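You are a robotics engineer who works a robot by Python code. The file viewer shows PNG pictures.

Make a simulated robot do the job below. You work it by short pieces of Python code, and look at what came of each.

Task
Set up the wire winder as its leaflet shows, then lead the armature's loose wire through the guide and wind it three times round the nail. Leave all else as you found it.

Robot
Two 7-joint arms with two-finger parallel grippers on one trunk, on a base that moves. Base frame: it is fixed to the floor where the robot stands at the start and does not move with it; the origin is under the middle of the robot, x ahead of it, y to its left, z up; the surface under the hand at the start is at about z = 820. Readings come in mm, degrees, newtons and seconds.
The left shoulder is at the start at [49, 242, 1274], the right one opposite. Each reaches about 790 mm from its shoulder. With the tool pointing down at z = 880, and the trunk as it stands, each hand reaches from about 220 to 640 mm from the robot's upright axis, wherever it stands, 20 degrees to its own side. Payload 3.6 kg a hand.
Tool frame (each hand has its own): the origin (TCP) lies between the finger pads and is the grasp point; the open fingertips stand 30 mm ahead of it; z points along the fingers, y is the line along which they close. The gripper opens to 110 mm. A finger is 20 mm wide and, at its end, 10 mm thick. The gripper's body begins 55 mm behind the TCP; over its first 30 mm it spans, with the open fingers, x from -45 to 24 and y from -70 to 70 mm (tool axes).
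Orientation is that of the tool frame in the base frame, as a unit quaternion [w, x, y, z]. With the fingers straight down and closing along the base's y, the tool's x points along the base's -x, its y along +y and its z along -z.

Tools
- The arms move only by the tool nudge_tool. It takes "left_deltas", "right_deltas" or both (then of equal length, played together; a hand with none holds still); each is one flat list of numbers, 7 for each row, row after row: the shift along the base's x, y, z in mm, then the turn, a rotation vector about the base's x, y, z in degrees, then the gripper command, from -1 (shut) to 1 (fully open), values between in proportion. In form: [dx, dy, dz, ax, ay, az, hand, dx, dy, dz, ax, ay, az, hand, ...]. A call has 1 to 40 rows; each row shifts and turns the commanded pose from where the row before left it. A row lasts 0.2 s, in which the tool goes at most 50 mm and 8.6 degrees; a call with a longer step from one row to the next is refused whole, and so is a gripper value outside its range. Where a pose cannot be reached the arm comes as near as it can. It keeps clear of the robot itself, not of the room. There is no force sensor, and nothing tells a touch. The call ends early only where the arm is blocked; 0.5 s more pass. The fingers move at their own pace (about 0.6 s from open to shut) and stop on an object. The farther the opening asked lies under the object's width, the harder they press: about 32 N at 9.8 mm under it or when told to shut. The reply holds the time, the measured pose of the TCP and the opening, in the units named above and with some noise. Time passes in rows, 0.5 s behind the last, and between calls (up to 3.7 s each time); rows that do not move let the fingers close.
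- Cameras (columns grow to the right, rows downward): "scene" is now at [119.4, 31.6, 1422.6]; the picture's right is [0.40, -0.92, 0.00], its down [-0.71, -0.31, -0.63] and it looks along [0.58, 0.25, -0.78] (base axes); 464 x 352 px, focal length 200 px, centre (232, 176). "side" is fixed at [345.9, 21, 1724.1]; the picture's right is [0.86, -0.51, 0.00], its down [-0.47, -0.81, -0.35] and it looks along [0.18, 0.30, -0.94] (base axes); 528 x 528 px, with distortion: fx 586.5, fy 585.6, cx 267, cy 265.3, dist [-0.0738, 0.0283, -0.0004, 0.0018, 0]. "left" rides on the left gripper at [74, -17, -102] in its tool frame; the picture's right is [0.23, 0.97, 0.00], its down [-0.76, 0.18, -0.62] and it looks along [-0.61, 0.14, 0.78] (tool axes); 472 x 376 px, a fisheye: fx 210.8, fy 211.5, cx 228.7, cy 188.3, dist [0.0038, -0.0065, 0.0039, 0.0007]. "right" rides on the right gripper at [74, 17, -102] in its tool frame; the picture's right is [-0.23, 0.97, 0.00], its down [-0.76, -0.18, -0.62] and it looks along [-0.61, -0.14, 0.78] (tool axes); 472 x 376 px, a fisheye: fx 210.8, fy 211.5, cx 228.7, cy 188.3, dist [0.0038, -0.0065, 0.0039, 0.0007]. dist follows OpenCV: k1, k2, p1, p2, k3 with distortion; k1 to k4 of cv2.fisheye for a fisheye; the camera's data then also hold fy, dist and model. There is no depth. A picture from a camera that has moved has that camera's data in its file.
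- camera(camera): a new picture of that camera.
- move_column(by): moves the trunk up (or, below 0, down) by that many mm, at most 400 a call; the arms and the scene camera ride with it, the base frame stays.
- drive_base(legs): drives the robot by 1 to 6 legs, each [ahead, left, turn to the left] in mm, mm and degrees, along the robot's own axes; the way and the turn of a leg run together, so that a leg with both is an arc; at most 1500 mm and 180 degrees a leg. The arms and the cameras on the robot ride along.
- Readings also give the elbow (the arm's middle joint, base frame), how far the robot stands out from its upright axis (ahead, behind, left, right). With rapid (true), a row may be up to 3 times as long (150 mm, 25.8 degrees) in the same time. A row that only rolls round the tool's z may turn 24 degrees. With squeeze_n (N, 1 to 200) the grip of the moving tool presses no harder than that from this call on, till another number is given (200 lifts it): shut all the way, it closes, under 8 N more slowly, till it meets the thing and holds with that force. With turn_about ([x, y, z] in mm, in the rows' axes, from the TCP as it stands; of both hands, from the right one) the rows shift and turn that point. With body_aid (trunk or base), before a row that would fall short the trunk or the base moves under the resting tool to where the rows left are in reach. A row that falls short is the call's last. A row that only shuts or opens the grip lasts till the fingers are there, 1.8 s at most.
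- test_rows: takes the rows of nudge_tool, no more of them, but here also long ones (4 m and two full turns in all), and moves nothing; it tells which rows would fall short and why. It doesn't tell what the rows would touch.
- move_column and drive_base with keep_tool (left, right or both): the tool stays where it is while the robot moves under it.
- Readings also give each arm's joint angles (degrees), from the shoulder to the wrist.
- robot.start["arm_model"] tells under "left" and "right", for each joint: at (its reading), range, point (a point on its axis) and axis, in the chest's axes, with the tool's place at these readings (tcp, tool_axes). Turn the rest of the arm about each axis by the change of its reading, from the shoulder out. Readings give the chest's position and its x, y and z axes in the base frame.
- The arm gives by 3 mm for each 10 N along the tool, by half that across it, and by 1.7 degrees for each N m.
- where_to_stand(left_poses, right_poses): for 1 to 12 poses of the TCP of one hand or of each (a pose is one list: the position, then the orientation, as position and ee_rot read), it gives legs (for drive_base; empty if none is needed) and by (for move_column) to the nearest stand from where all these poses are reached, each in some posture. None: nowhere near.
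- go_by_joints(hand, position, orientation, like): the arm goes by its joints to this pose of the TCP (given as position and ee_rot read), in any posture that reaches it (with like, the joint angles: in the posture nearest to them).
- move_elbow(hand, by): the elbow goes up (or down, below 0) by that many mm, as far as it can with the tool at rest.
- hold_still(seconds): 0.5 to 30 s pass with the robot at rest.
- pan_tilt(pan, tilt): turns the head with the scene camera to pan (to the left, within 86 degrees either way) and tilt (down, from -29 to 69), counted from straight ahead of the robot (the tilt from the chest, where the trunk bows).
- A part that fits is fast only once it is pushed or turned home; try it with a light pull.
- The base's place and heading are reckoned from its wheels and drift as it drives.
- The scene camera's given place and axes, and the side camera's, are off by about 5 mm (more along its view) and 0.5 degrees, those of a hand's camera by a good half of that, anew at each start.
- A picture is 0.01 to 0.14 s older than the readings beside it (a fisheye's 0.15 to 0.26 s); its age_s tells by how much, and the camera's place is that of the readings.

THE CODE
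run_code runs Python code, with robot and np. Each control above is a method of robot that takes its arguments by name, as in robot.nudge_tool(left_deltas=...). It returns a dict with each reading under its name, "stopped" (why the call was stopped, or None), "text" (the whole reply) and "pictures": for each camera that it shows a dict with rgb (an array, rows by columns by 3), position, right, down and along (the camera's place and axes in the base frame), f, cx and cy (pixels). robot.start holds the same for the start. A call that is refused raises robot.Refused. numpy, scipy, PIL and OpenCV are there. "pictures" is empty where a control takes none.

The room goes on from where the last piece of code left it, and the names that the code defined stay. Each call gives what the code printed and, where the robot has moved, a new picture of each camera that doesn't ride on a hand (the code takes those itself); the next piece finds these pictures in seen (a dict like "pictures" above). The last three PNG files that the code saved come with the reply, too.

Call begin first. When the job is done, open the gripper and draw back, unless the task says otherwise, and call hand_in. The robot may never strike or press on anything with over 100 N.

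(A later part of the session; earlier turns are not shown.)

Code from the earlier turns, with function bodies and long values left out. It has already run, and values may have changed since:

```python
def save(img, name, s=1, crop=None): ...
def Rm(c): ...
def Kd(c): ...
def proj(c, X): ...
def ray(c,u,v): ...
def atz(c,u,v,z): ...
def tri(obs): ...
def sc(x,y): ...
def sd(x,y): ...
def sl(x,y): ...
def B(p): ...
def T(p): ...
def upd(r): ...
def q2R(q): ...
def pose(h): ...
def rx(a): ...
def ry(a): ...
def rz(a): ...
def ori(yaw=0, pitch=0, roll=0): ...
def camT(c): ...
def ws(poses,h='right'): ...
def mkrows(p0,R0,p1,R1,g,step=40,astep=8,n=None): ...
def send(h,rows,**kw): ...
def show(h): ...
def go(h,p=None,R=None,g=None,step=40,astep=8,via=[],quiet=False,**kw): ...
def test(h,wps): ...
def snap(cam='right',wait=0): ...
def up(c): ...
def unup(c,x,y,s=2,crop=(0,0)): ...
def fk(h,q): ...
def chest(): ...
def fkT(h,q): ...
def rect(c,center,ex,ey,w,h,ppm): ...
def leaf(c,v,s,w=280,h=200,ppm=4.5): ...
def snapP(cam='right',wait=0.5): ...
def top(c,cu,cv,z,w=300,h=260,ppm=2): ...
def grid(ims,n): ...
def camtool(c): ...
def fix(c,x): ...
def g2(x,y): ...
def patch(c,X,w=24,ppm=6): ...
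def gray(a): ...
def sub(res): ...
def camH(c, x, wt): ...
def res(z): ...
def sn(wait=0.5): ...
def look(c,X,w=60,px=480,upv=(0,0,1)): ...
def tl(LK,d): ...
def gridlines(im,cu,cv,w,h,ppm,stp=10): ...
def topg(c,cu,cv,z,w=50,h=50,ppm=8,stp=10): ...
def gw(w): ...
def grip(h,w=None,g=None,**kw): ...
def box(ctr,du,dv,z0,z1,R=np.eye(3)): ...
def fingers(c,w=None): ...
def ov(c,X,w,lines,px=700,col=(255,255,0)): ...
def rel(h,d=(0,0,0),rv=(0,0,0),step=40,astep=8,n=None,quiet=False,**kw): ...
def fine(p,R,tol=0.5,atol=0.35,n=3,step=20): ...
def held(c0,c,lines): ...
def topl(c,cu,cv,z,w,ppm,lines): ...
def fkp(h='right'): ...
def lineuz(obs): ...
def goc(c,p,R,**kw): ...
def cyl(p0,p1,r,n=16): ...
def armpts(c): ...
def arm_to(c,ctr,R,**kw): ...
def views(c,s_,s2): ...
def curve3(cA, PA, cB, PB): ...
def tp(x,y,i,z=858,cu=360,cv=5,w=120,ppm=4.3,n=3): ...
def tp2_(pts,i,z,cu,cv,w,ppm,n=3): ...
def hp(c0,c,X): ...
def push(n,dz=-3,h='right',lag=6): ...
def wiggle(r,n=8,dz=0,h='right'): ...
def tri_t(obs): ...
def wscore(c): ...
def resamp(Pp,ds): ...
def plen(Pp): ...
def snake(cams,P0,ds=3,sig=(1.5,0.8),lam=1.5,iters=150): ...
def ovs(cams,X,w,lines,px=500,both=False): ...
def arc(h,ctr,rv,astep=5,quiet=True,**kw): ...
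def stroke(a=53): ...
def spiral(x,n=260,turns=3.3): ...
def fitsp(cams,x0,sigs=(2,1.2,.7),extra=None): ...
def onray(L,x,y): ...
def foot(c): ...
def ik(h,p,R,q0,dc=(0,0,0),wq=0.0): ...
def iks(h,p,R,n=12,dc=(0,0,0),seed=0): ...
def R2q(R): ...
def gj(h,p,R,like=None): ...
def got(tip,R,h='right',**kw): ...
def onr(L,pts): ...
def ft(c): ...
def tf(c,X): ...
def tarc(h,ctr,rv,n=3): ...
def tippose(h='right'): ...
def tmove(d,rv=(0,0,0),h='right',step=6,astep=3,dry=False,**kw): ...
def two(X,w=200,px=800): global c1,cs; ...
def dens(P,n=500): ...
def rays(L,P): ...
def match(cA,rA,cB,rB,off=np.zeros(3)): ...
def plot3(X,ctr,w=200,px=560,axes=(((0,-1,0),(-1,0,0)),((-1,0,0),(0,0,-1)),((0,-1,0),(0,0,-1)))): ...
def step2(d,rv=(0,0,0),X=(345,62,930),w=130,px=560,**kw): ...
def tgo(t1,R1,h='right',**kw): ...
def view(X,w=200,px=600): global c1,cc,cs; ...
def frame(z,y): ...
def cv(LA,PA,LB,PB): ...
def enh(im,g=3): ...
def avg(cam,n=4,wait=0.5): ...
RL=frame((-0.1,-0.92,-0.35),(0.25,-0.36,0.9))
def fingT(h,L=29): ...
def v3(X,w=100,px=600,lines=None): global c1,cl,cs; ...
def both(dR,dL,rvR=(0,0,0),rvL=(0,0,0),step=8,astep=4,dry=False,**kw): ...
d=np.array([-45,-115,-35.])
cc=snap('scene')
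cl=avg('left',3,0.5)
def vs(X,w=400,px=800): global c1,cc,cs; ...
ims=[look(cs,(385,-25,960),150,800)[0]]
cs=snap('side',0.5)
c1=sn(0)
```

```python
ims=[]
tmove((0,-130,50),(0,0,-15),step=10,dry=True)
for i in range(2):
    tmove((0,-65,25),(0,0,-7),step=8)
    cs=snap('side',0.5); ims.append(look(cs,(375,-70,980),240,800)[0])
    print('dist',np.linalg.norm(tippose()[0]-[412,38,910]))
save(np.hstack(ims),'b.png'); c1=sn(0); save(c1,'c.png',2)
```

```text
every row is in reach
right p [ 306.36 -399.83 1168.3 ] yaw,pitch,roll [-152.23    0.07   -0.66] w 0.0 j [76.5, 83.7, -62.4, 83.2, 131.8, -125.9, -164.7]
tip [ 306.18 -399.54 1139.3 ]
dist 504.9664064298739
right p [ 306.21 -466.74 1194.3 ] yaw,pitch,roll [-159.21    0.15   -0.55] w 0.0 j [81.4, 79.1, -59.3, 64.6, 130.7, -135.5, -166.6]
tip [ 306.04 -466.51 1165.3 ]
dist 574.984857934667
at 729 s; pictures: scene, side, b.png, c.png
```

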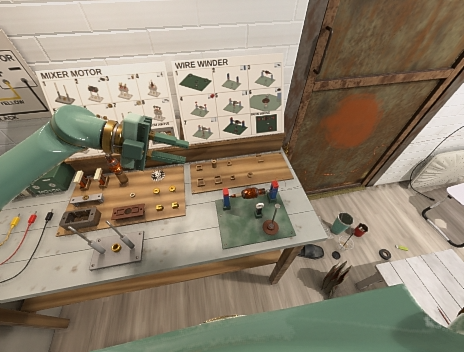

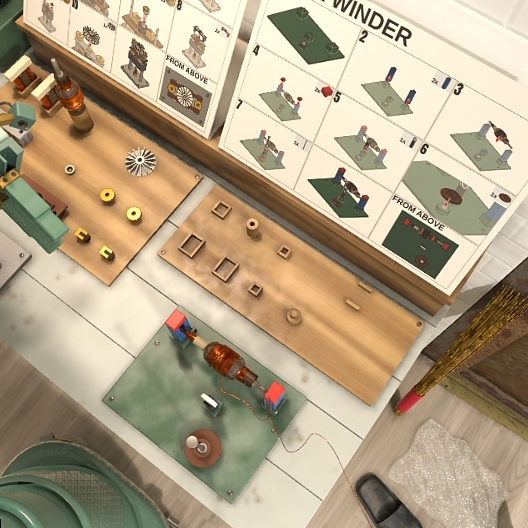

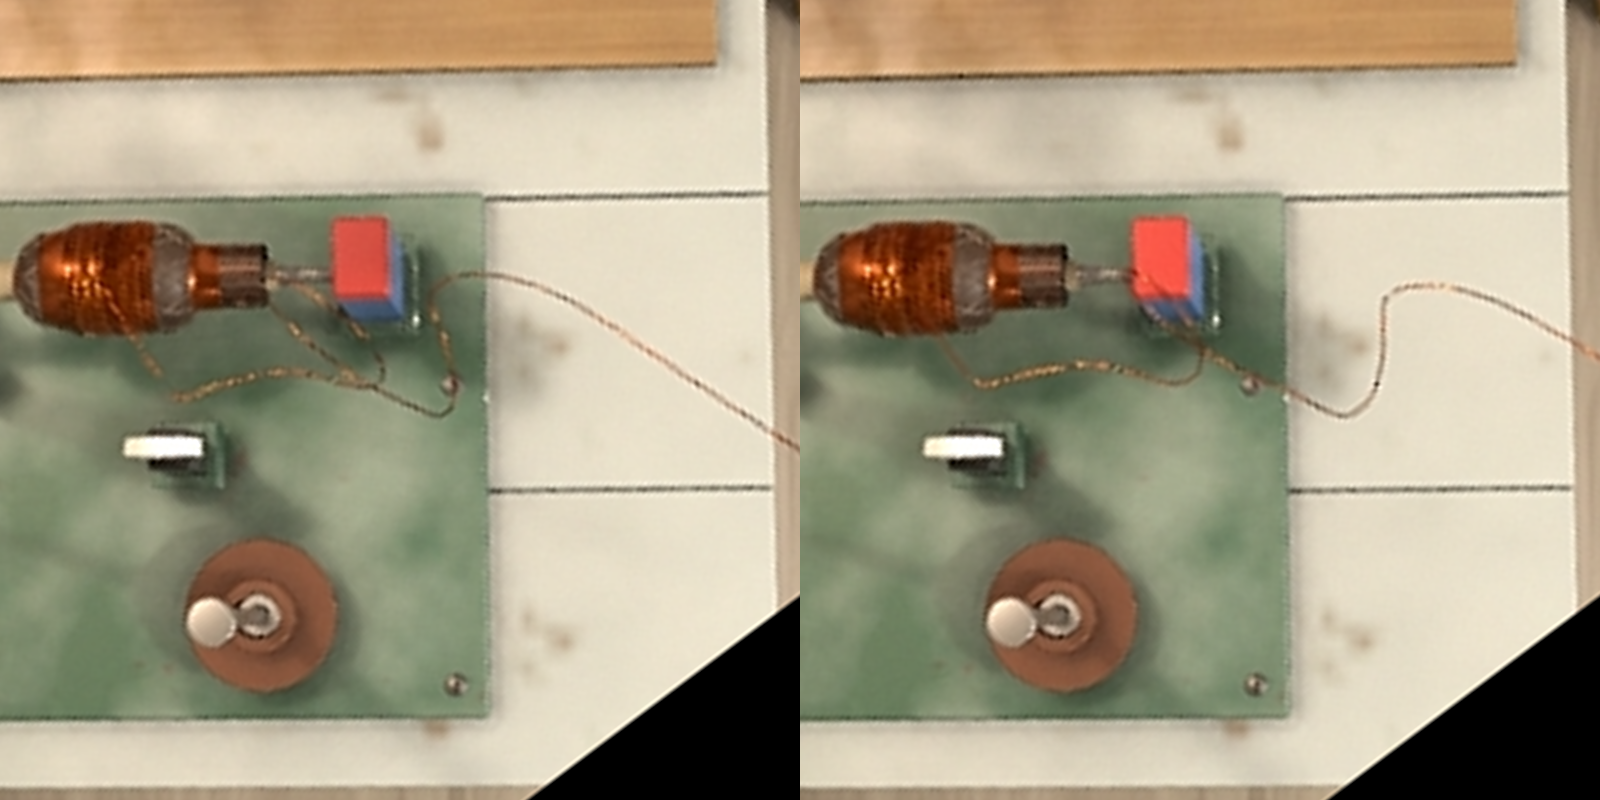

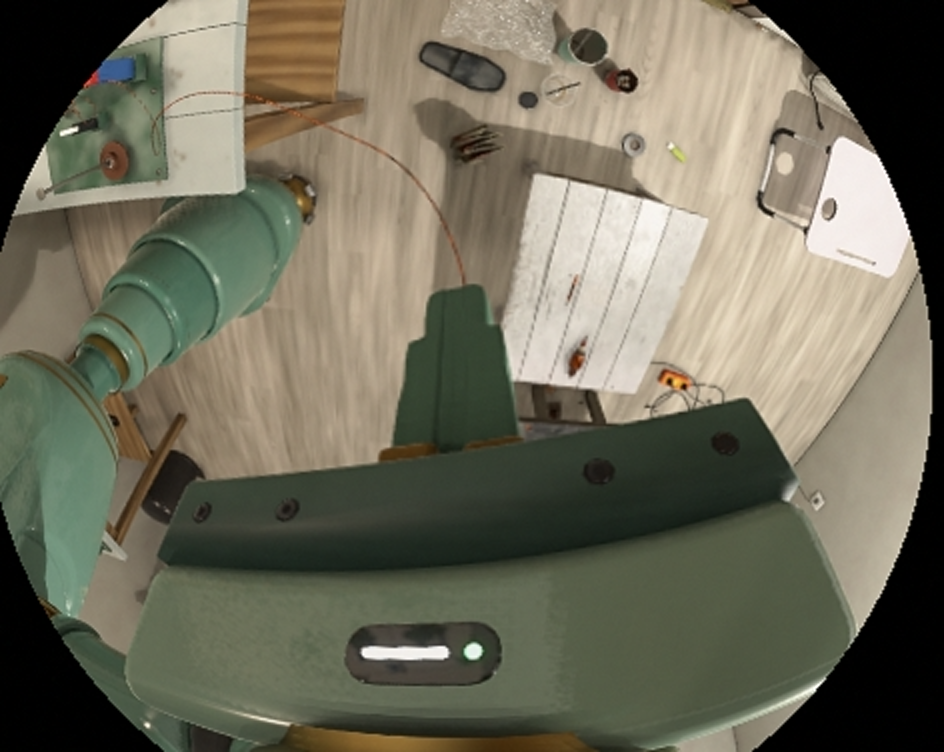

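```python
W_=[((400,-300,1240),ori(-165)),((440,-150,1250),ori(-180)),((400,-30,1200),ori(-180))]
test('right',[(np.array(p)+[0,0,29],R) for p,R in W_])
ims=[]
for p,R in W_:
    tgo(p,R,step=15); cs=snap('side',0.5); cc=snap('scene')
    ims.append(np.vstack([look(cs,(450,-60,1020),380,600)[0],look(cc,(450,-60,1040),450,600)[0]]))
save(np.hstack(ims),'b.png'); c1=sn(0); save(c1,'c.png',2)
```

```text
every row is in reach
right p [ 397.72 -298.16 1268.4 ] yaw,pitch,roll [-164.73    0.07   -0.15] w 0.0 j [103.7, 61.8, -77.6, 72.4, 147.3, -146.4, -125.5]
tip [ 397.67 -298.1  1239.4 ]
right p [ 443.19 -148.89 1280.  ] yaw,pitch,roll [-179.94    0.07    0.34] w 0.0 j [108.5, 45.8, -85.6, 75.1, 148.7, -137.8, -97.2]
tip [ 443.16 -149.06 1251.  ]
right p [ 398.98  -30.24 1228.8 ] yaw,pitch,roll [-179.94   -0.02   -0.11] w 0.0 j [104.0, 41.6, -86.1, 95.2, 142.6, -124.5, -81.9]
tip [ 398.99  -30.18 1199.8 ]
at 739 s; pictures: scene, side, b.png, c.png
```

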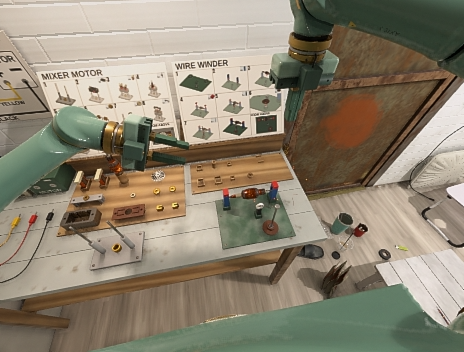

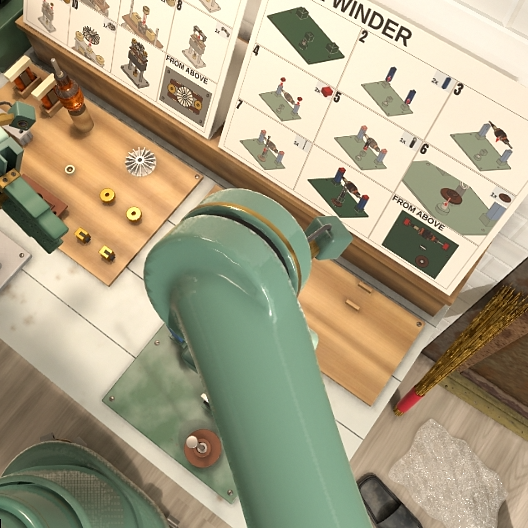

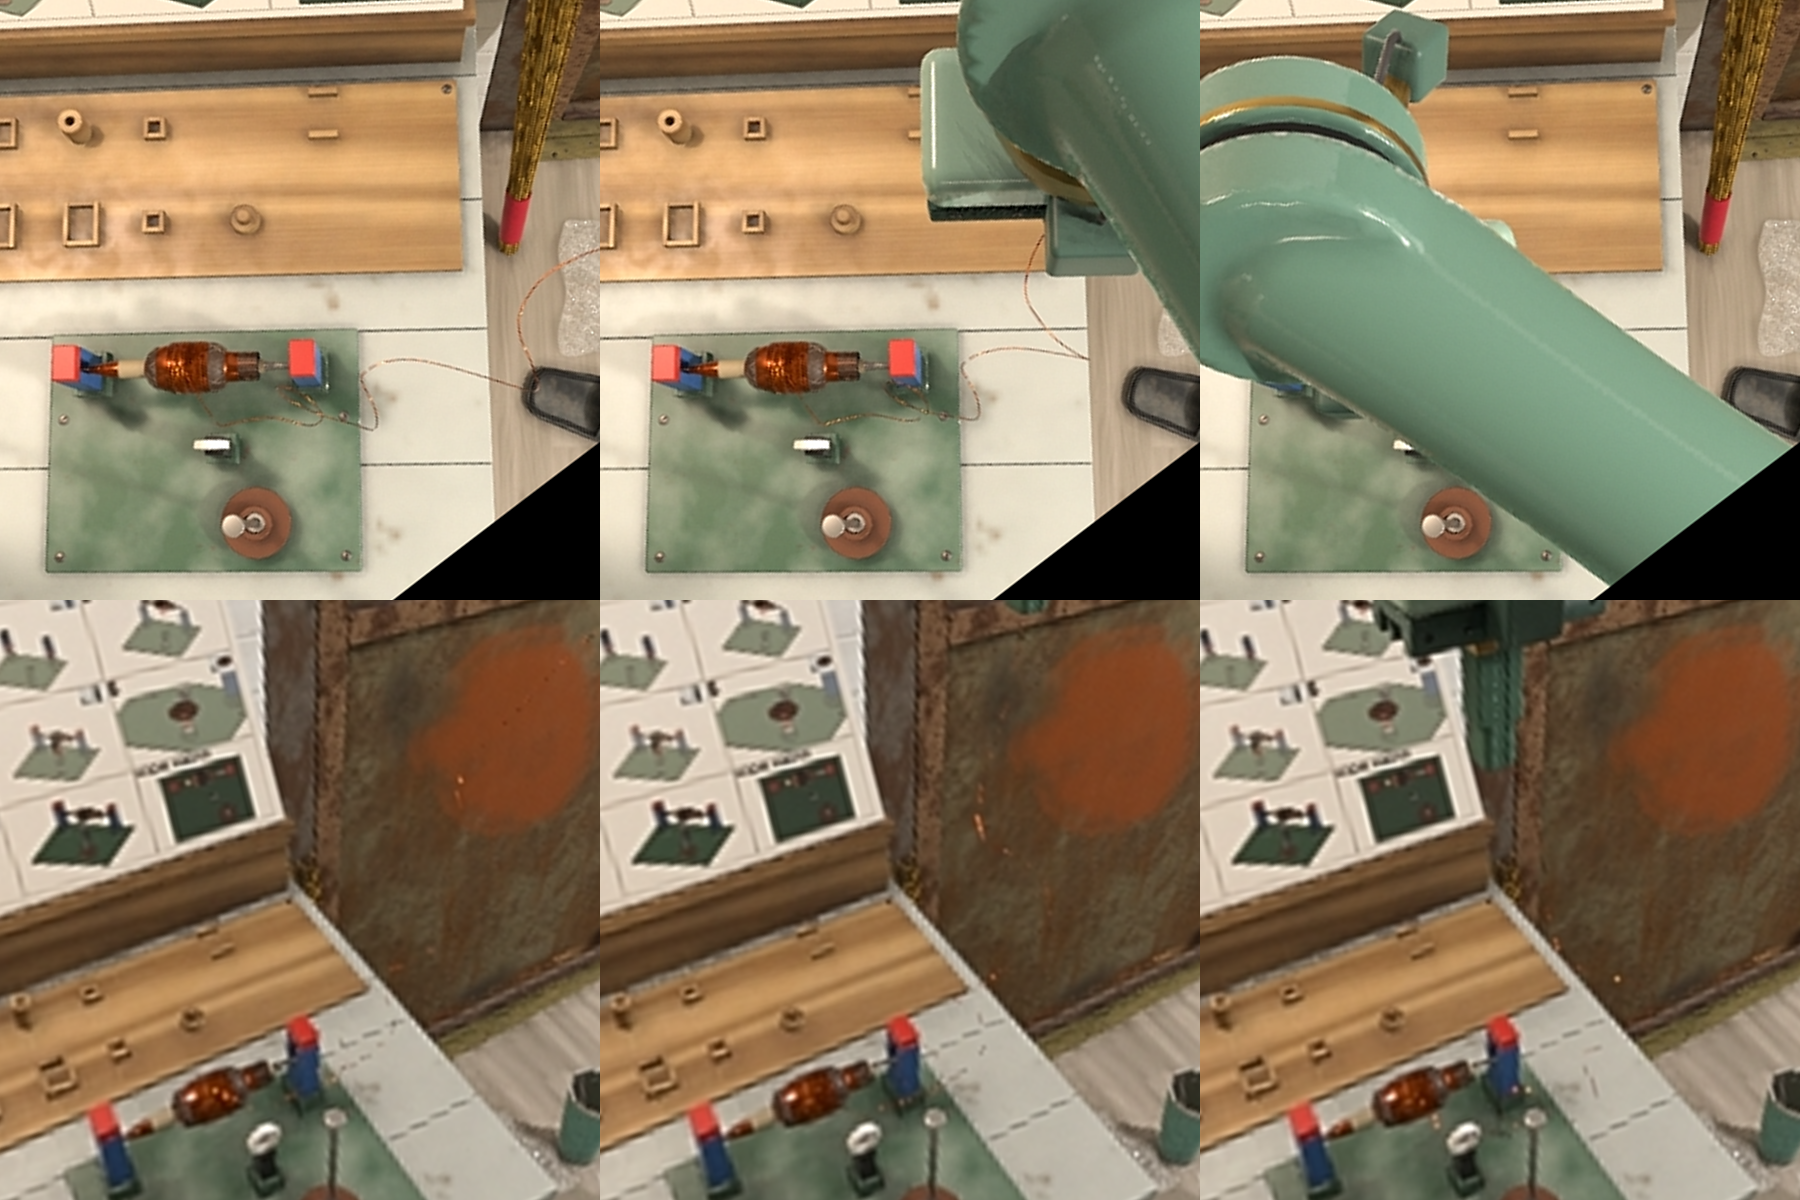

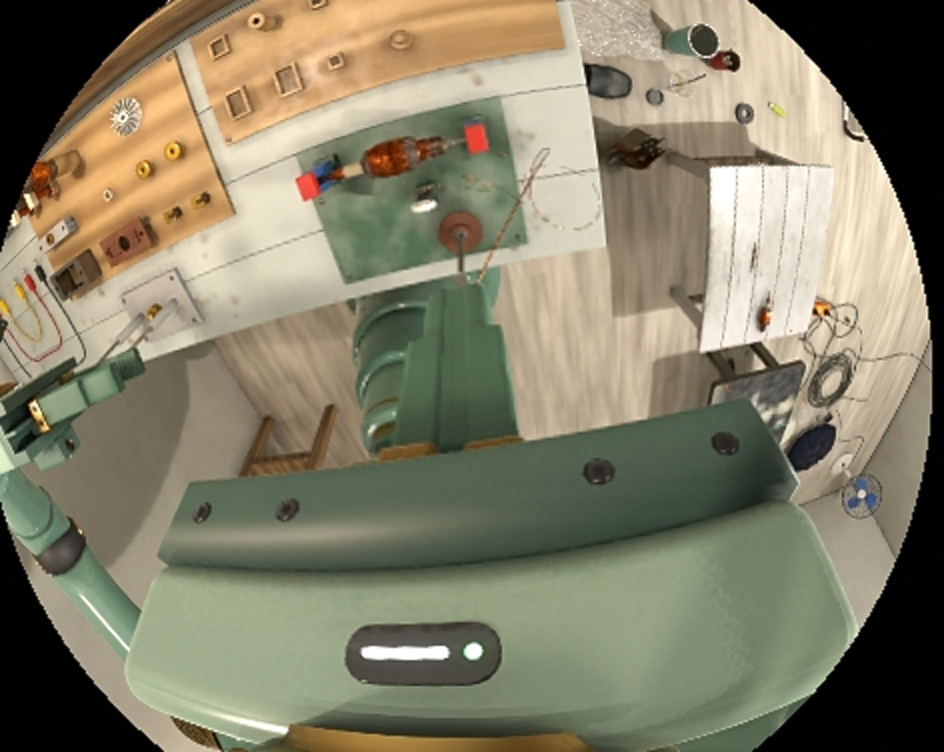

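```python
R=ry(-50)@ori(-180)
tgo((365,0,1130),R,step=15,dry=True)
tgo((365,0,1130),R,step=15)
c1=sn(); cs=snap('side'); cl=avg('left',3,0)
save(np.hstack([look(c,(420,-50,1080),300,800)[0] for c in (c1,cs)]),'b.png'); save(np.hstack([c1['rgb'],enh(cl['rgb'],2)]),'c.png',2)
```

```text
every row is in reach
right p [ 343.35    0.75 1147.8 ] yaw,pitch,roll [179.78 -50.09   0.03] w 0.0 j [82.2, 52.4, -89.7, 143.4, 65.1, -110.9, -53.5]
tip [ 365.6     0.65 1129.2 ]
at 743 s; pictures: scene, side, b.png, c.png
```

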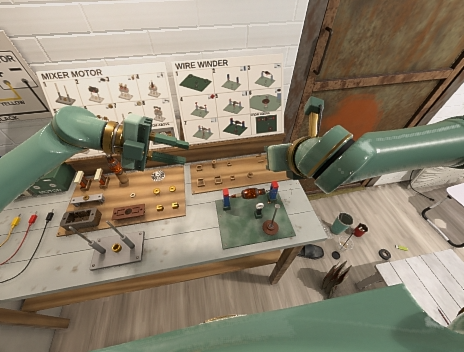

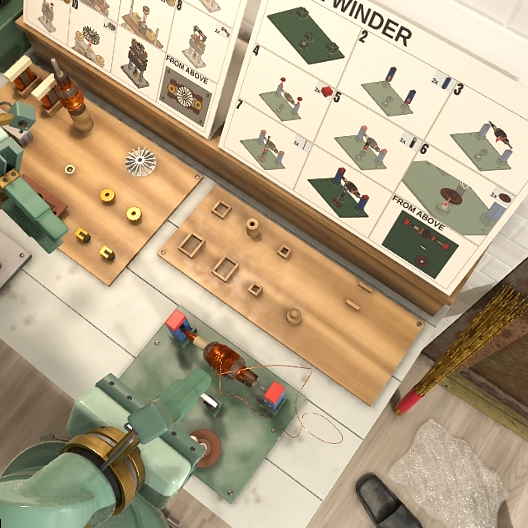

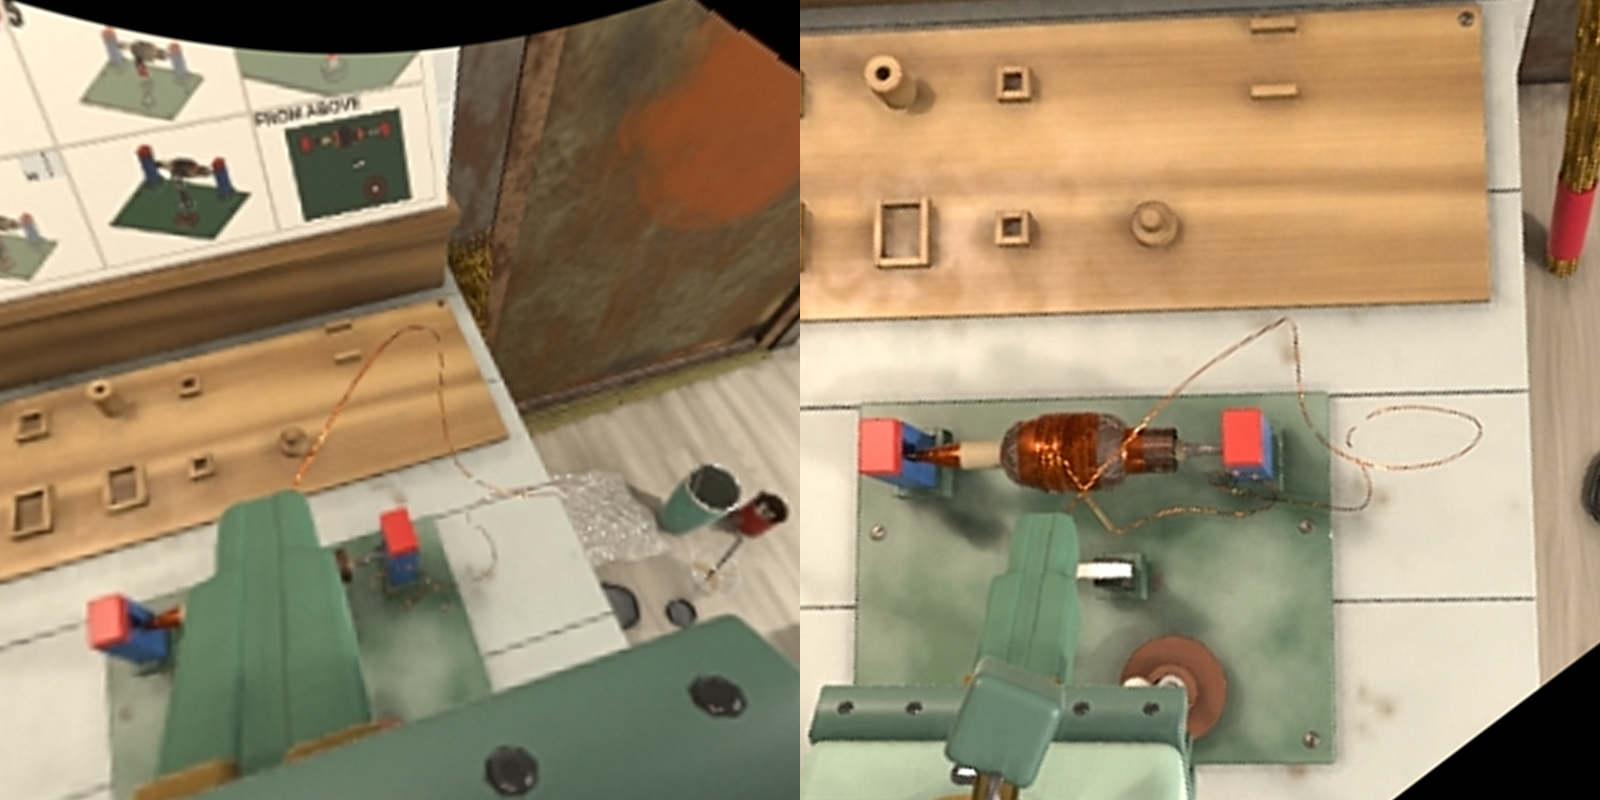

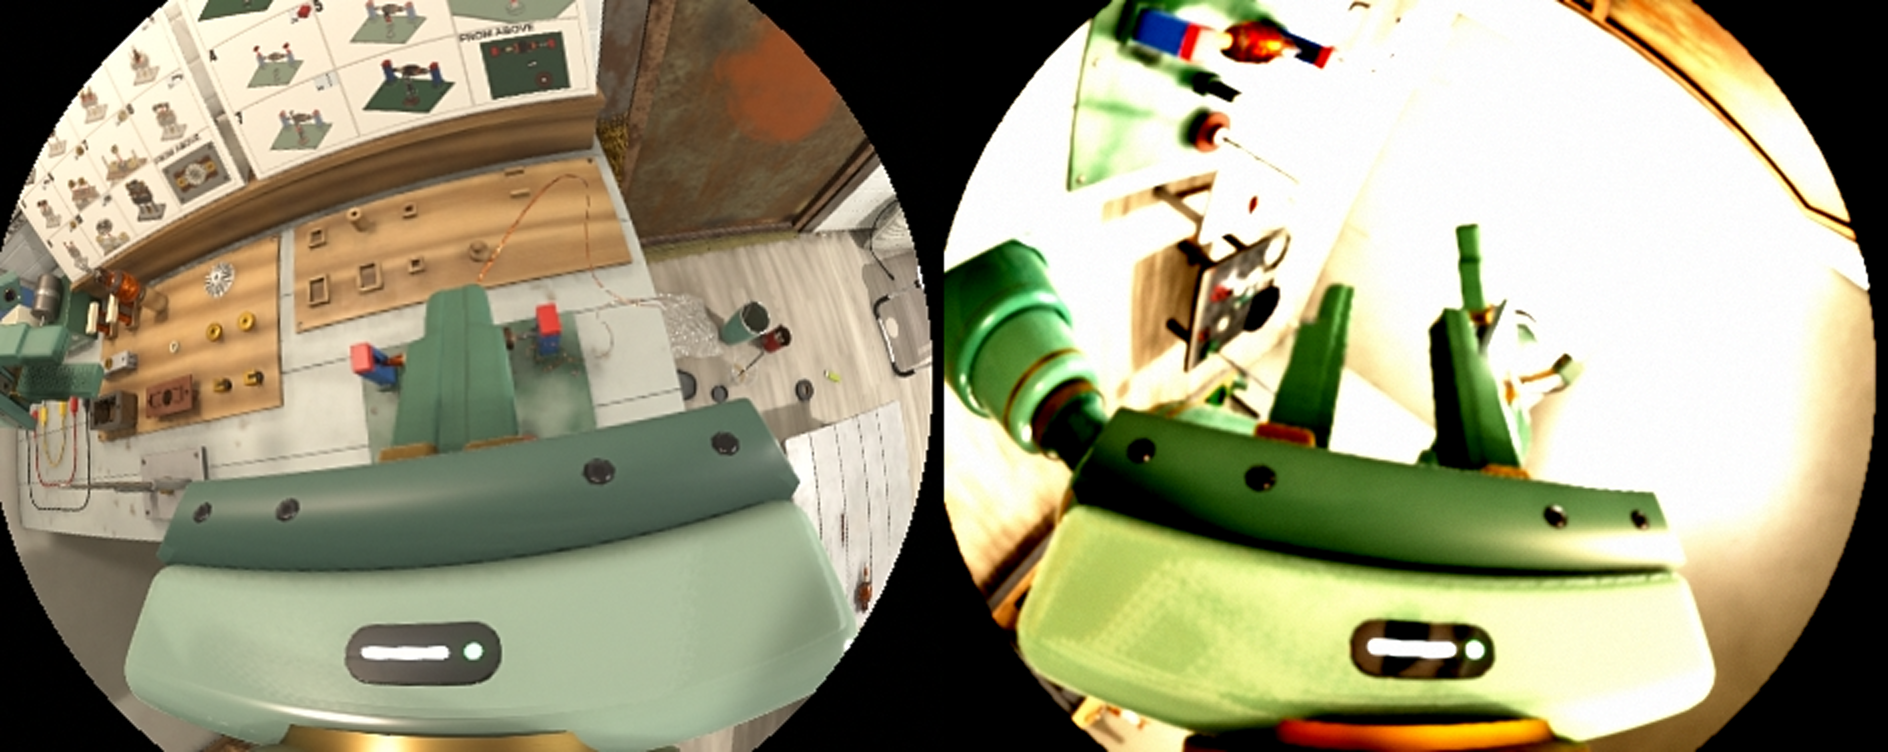

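```python
LK=[look(c,(420,-50,1080),300,800) for c in (c1,cs)]
print(c1['position'], ft(c1), LK[1][2](ft(c1)), LK[0][2](ft(c1)))
PA=[(297,488),(312,455),(335,413),(362,372),(388,341),(410,327),(430,330),(440,348)]
PB=[(272,510),(295,480),(330,438),(375,392),(425,352),(465,328),(487,318),(495,330),(497,360)]
cs2=dict(cs); cs2['position']=cs['position']+np.array([-1.5,2.5,0])
LK[1]=look(cs,(420,-50,1080),300,800)
def cv2_(LA,PA,LB,PB,off=(-1.5,2.5,0),n=14):
    cB=dict(LB[1](0,0)[0]); cB['position']=cB['position']+np.array(off)
    A=[onray(LA,*p) for p in dens(np.array(PA,float),n)]; Bq=[onray(LB,*p)+np.array(off) for p in dens(np.array(PB,float),80)]
    return curve3(LA[1](0,0)[0],A,cB,Bq)
Q=cv2_(LK[0],PA,LK[1],PB); print(Q)
```

```text
[ 310.43  -16.53 1270.39] [ 365.71   -0.75 1129.83] [[243.03 536.73]] [[272.11 526.4 ]]
[[ 373.95   -8.66 1129.58]
 [ 377.18  -11.52 1131.32]
 [ 380.83  -14.51 1132.04]
 [ 384.89  -17.69 1131.94]
 [ 389.33  -21.11 1131.21]
 [ 394.07  -24.82 1130.08]
 [ 398.99  -28.82 1128.75]
 [ 404.03  -33.14 1127.32]
 [ 409.2   -37.81 1125.69]
 [ 414.98  -43.15 1123.03]
 [ 421.98  -49.7  1118.22]
 [ 431.14  -58.6  1107.29]
 [ 442.23  -69.91 1086.59]
 [ 453.42  -78.98 1057.09]]
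at 743 s; pictures: none, as the robot has not moved
```

```python
tmove((5,40,0),(0,0,42),step=10,astep=4)
RL=frame((0,-0.87,-0.5),(0,-0.5,0.87))
tgo((432,90,1150),RL,h='left',step=20)
c1=sn(); cs=snap('side'); cl=avg('left',3,0)
LK=[look(c,(415,40,1120),150,700) for c in (c1,cs)]
save(np.hstack([l[0] for l in LK]),'b.png'); save(look(cl,(415,40,1120),150,700)[0],'c.png'); print(ft(c1),c1['position'])
```

```text
right p [ 353.3    24.56 1148.9 ] yaw,pitch,roll [-138.09  -50.1     0.13] w 0.0 j [83.6, 65.7, -88.9, 135.0, 65.3, -52.5, -125.1]
tip [ 369.9    39.37 1130.3 ]
left p [ 433.26  114.64 1165.8 ] yaw,pitch,roll [179.67   0.18  60.31] w 30.0 j [73.0, 19.1, -68.8, 80.7, -89.3, 60.7, 29.1]
tip [ 433.07   89.45 1151.44]
[ 369.85   40.21 1129.01] [ 339.19   -8.04 1269.71]
at 748 s; pictures: scene, side, b.png, c.png
```

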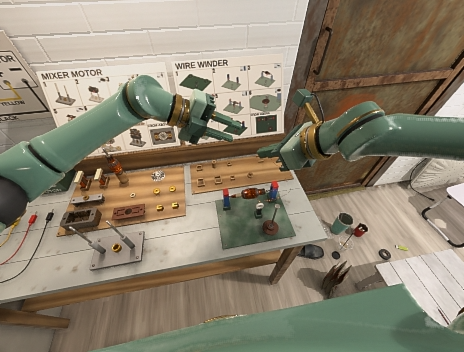

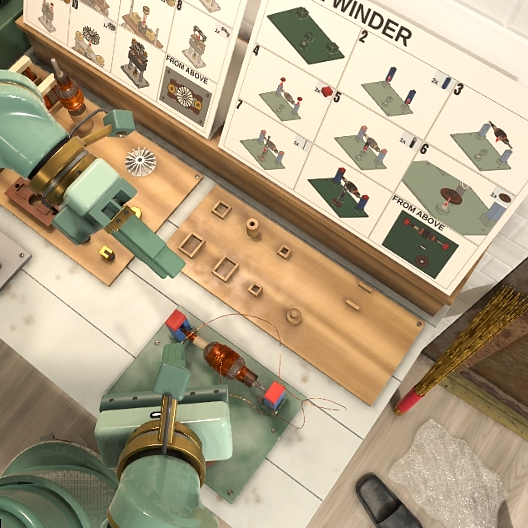

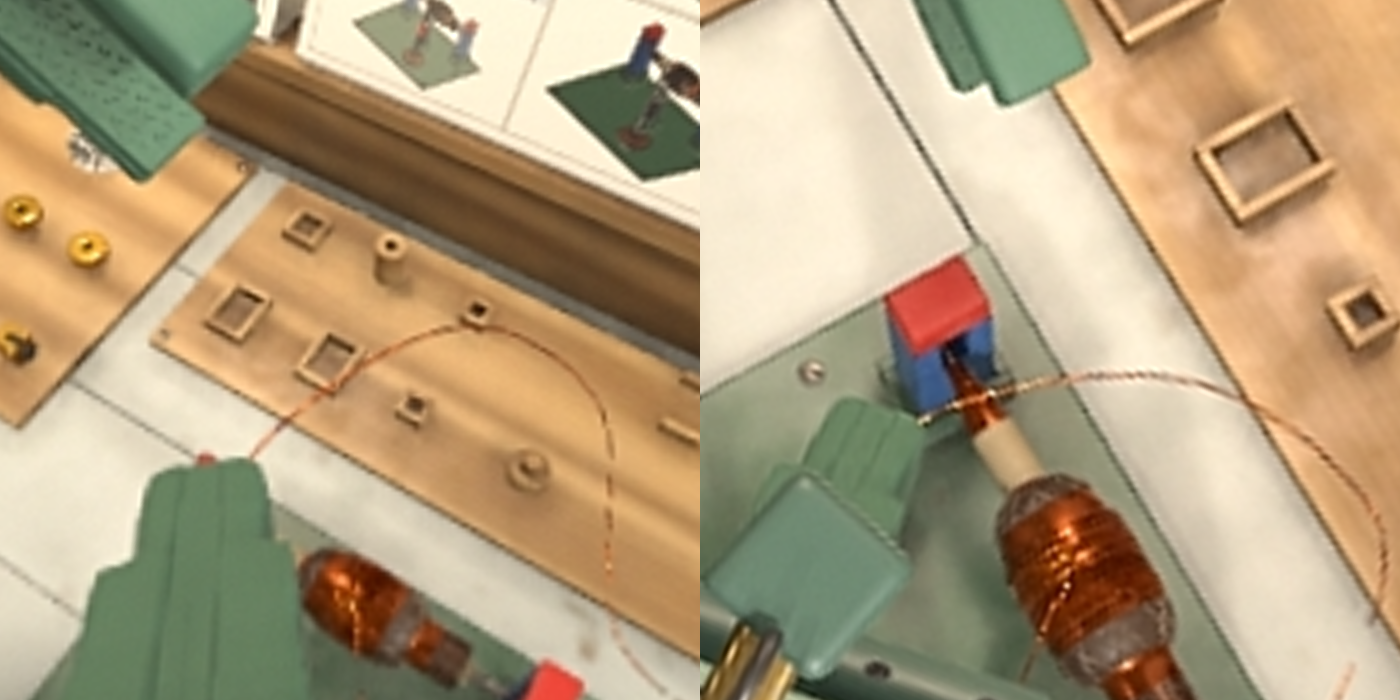

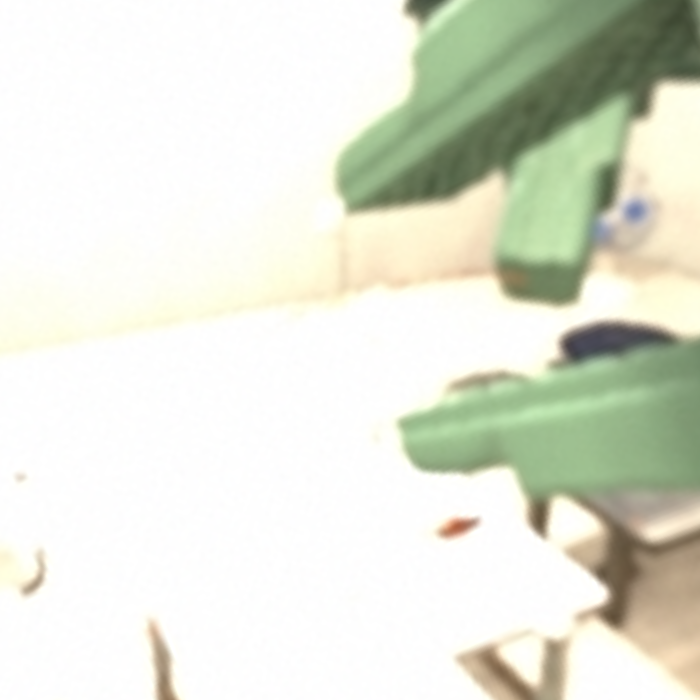

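```python
PA=[(254,455),(290,421),(335,386),(380,355),(425,335),(470,327),(520,337),(565,362),(598,400),(610,450)]
PB=[(220,421),(290,397),(360,380),(430,375),(500,385),(560,408),(620,450),(665,500),(685,560)]
Q=cv2_(LK[0],PA,LK[1],PB,n=20); print(Q); print(np.cumsum(np.linalg.norm(np.diff(Q,axis=0),axis=1)))
print(LK[1][2](ft(c1)-[-1.5,2.5,0]), LK[1][2](fingT('left')[0][1:3]-[-1.5,2.5,0]))
```

```text
[[ 381.54   39.97 1128.76]
 [ 385.93   39.08 1129.42]
 [ 391.11   38.63 1127.82]
 [ 396.83   38.23 1125.18]
 [ 402.65   37.53 1122.84]
 [ 408.05   36.27 1121.93]
 [ 413.05   34.53 1122.  ]
 [ 418.13   32.5  1121.7 ]
 [ 423.48   30.15 1120.53]
 [ 428.9    27.35 1118.82]
 [ 434.37   24.09 1116.3 ]
 [ 440.18   20.38 1111.89]
 [ 446.11   16.12 1105.65]
 [ 451.51   11.26 1098.8 ]
 [ 456.16    5.96 1091.69]
 [ 460.42    0.35 1083.41]
 [ 464.39   -5.48 1073.45]
 [ 467.4   -11.26 1062.46]
 [ 469.03  -16.59 1050.64]
 [ 469.44  -21.05 1037.24]]
[  4.52   9.96  16.28  22.59  28.21  33.5   38.98  44.94  51.27  58.13  66.31  75.91  85.9   95.91 106.78 118.98 131.77 144.83 158.96]
[[173.35 445.3 ]] [[380.43  59.11]
 [294.87 103.71]]
at 748 s; pictures: none, as the robot has not moved
```

```python
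tmove((-55,0,-50),(0,0,-8),step=10,dry=True)
tmove((-55,0,-50),(0,0,-8),step=10)
c1=sn(); cs=snap('side')
LK=[look(c,(370,30,1075),150,700,upv=(1,0,0)) for c in (c1,cs)]
save(np.hstack([l[0] for l in LK]),'b.png'); print(ft(c1),c1['position'])
```

```text
right hand would fall short: row 7, 8 (row 7: joint 4 at its end (1 is at the shoulder); short by 10.0 mm and 1.0 degrees; the last pose is in reach with the trunk moved by 50.0 mm; with body_aid the robot looks for a place from which the rows are in reach)
right p [ 312.59   24.82 1111.2 ] yaw,pitch,roll [-144.15  -50.08   -0.2 ] w 0.0 j [73.6, 66.6, -89.8, 143.5, 46.8, -60.3, -106.3]
tip [ 330.56   37.93 1092.59]
[ 330.45   38.72 1091.73] [ 295.74   -7.   1232.33]
at 751 s; pictures: scene, side, b.png
```

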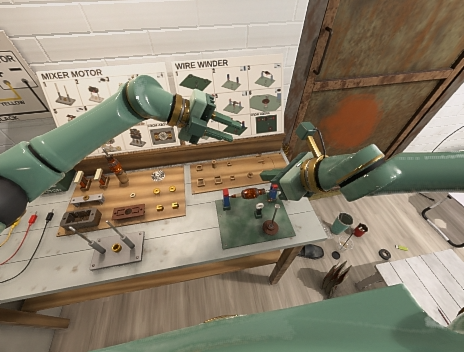

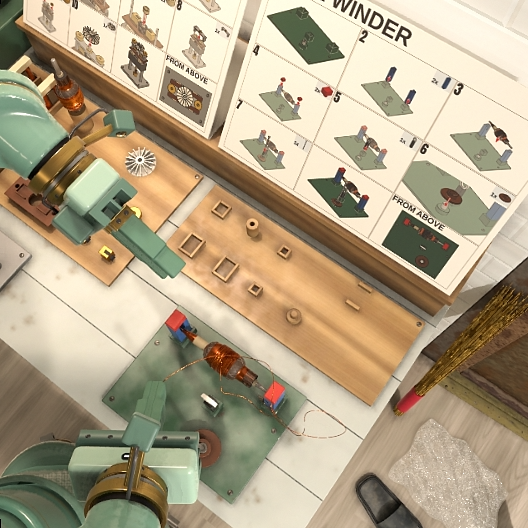

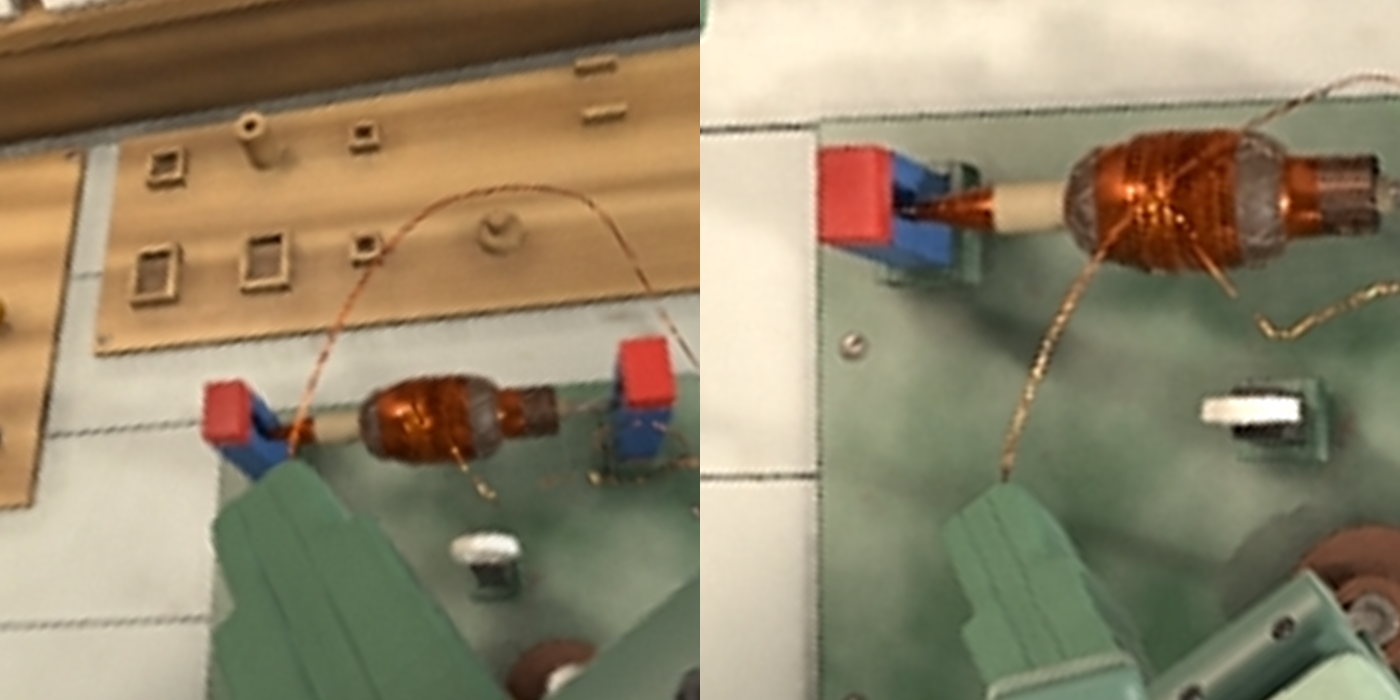

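```python
PA=[(291,455),(310,390),(335,328),(365,275),(400,232),(440,203),(490,189),(540,188),(585,200),(615,232)]
PB=[(305,480),(322,415),(345,350),(380,283),(425,220),(480,172),(545,130),(610,95),(660,78)]
Q=cv2_(LK[0],PA,LK[1],PB,n=20); s_=np.r_[0,np.cumsum(np.linalg.norm(np.diff(Q,axis=0),axis=1))]; print(np.c_[Q,s_])
co=[np.polyfit(s_[:14],Q[:14,k],3) for k in range(3)]
sP=60; PP=np.array([np.polyval(c_,sP) for c_ in co]); tt=np.array([np.polyval(np.polyder(c_),sP) for c_ in co]); tt/=np.linalg.norm(tt); print(PP,tt)
z=np.array([-0.4,-0.78,-0.48]); y=-np.cross(tt,z); RL=frame(z,y); print(RL, tt@RL)
tgo(PP-18*RL[:,2],RL,h='left',step=15,dry=True)
```

```text
[[ 343.47   38.64 1086.93    0.  ]
 [ 348.17   37.26 1087.56    4.94]
 [ 353.04   35.82 1087.82   10.02]
 [ 358.03   34.25 1087.86   15.25]
 [ 363.05   32.46 1087.84   20.59]
 [ 368.02   30.37 1087.9    25.97]
 [ 372.89   27.97 1088.02   31.4 ]
 [ 377.78   25.31 1087.9    36.97]
 [ 382.87   22.41 1087.18   42.87]
 [ 388.24   19.23 1085.65   49.3 ]
 [ 393.65   15.57 1083.49   56.18]
 [ 398.75   11.31 1080.87   63.32]
 [ 403.73    6.5  1076.93   71.29]
 [ 408.82    1.17 1071.11   80.68]
 [ 414.05   -4.6  1063.74   91.41]
 [ 419.64  -10.83 1054.6   103.8 ]
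 [ 425.44  -17.67 1043.54  118.04]
 [ 430.54  -24.83 1031.18  133.2 ]]
[ 396.35   13.27 1082.35] [ 0.72 -0.58 -0.38]
[[ 0.92  0.02 -0.4 ]
 [-0.33 -0.53 -0.78]
 [-0.23  0.85 -0.48]] [0.94 0.   0.34]
every row is in reach
at 751 s; pictures: scene, side
```

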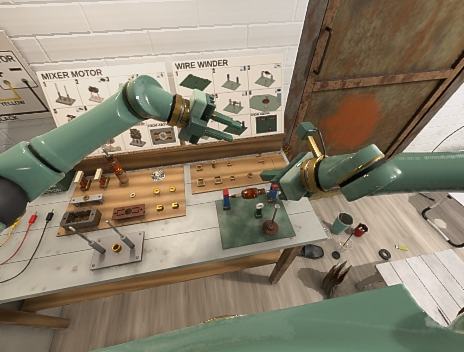

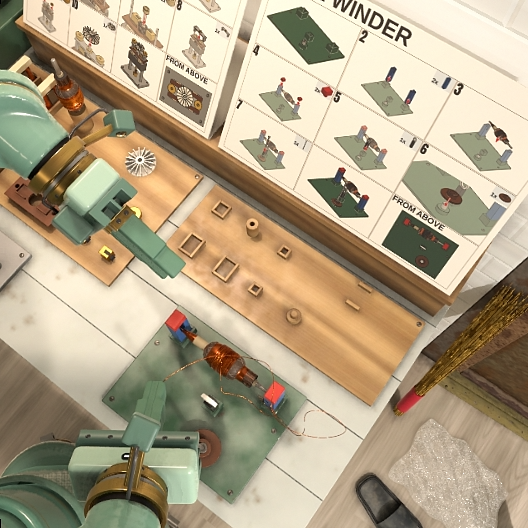

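```python
tgo(PP-25*RL[:,2],RL,h='left',step=15)
tmove(PP+6*RL[:,2]-tippose('left')[0],h='left',step=6)
v3((385,20,1085),100,600,fingT('left')+[Q])
```

```text
left p [ 416.1    55.02 1107.5 ] yaw,pitch,roll [160.59  13.46  60.37] w 30.0 j [75.6, -3.8, -74.7, 39.8, -79.1, 89.7, -6.7]
tip [ 404.58   32.35 1093.55]
left p [ 407.39   31.56 1094.4 ] yaw,pitch,roll [160.59  13.46  60.37] w 30.0 j [74.2, -7.1, -75.0, 37.8, -79.3, 87.1, -6.1]
tip [ 395.87    8.9  1080.45]
at 755 s; pictures: scene, side, b.png
```

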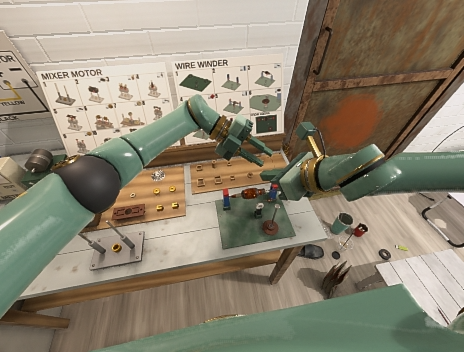

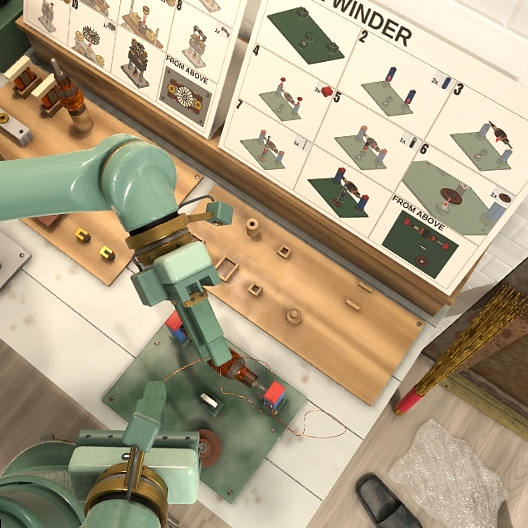

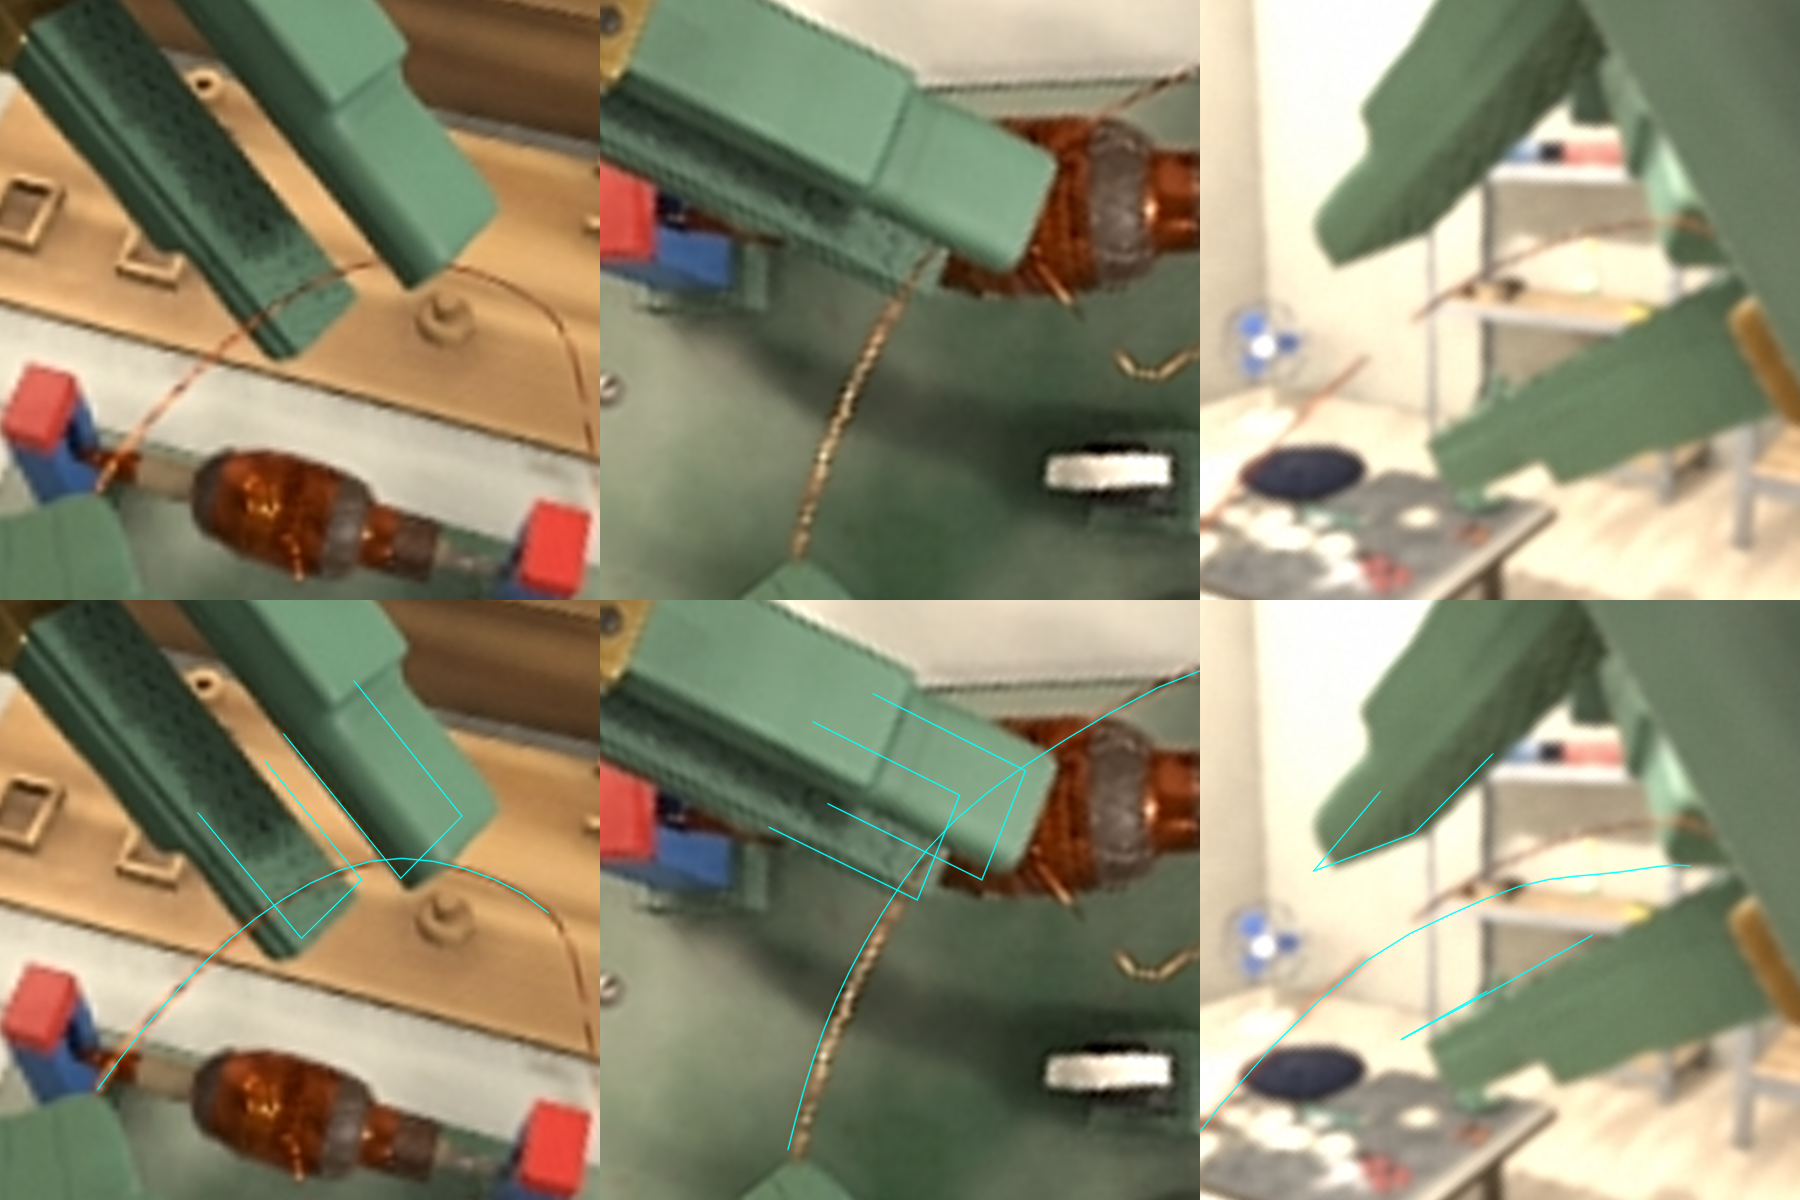

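```python
tmove(4*RL[:,2],h='left',step=4)
grip('left',g=-1)
grip('right',14)
Rr=pose('right')[1]
tmove(-12*Rr[:,2]+[0,-10,0],step=5,dry=True)
c1=sn(); cs=snap('side'); cl=avg('left',3,0)
save(ovs([c1,cs,cl],(365,25,1088),110,[],600),'b.png')
```

```text
left p [ 403.79   28.96 1092.5 ] yaw,pitch,roll [160.59  13.46  60.37] w 30.0 j [74.0, -7.6, -75.0, 37.4, -79.3, 86.9, -6.2]
tip [ 392.27    6.29 1078.55]
width 0.0
width 14.1
right hand would fall short: row 2, 4 (row 2: joint 4 at its end (1 is at the shoulder); short by 6.0 mm and 0.0 degrees; the last pose is in reach with the trunk moved by 50.0 mm; with body_aid the robot looks for a place from which the rows are in reach)
at 757 s; pictures: scene, side, b.png
```

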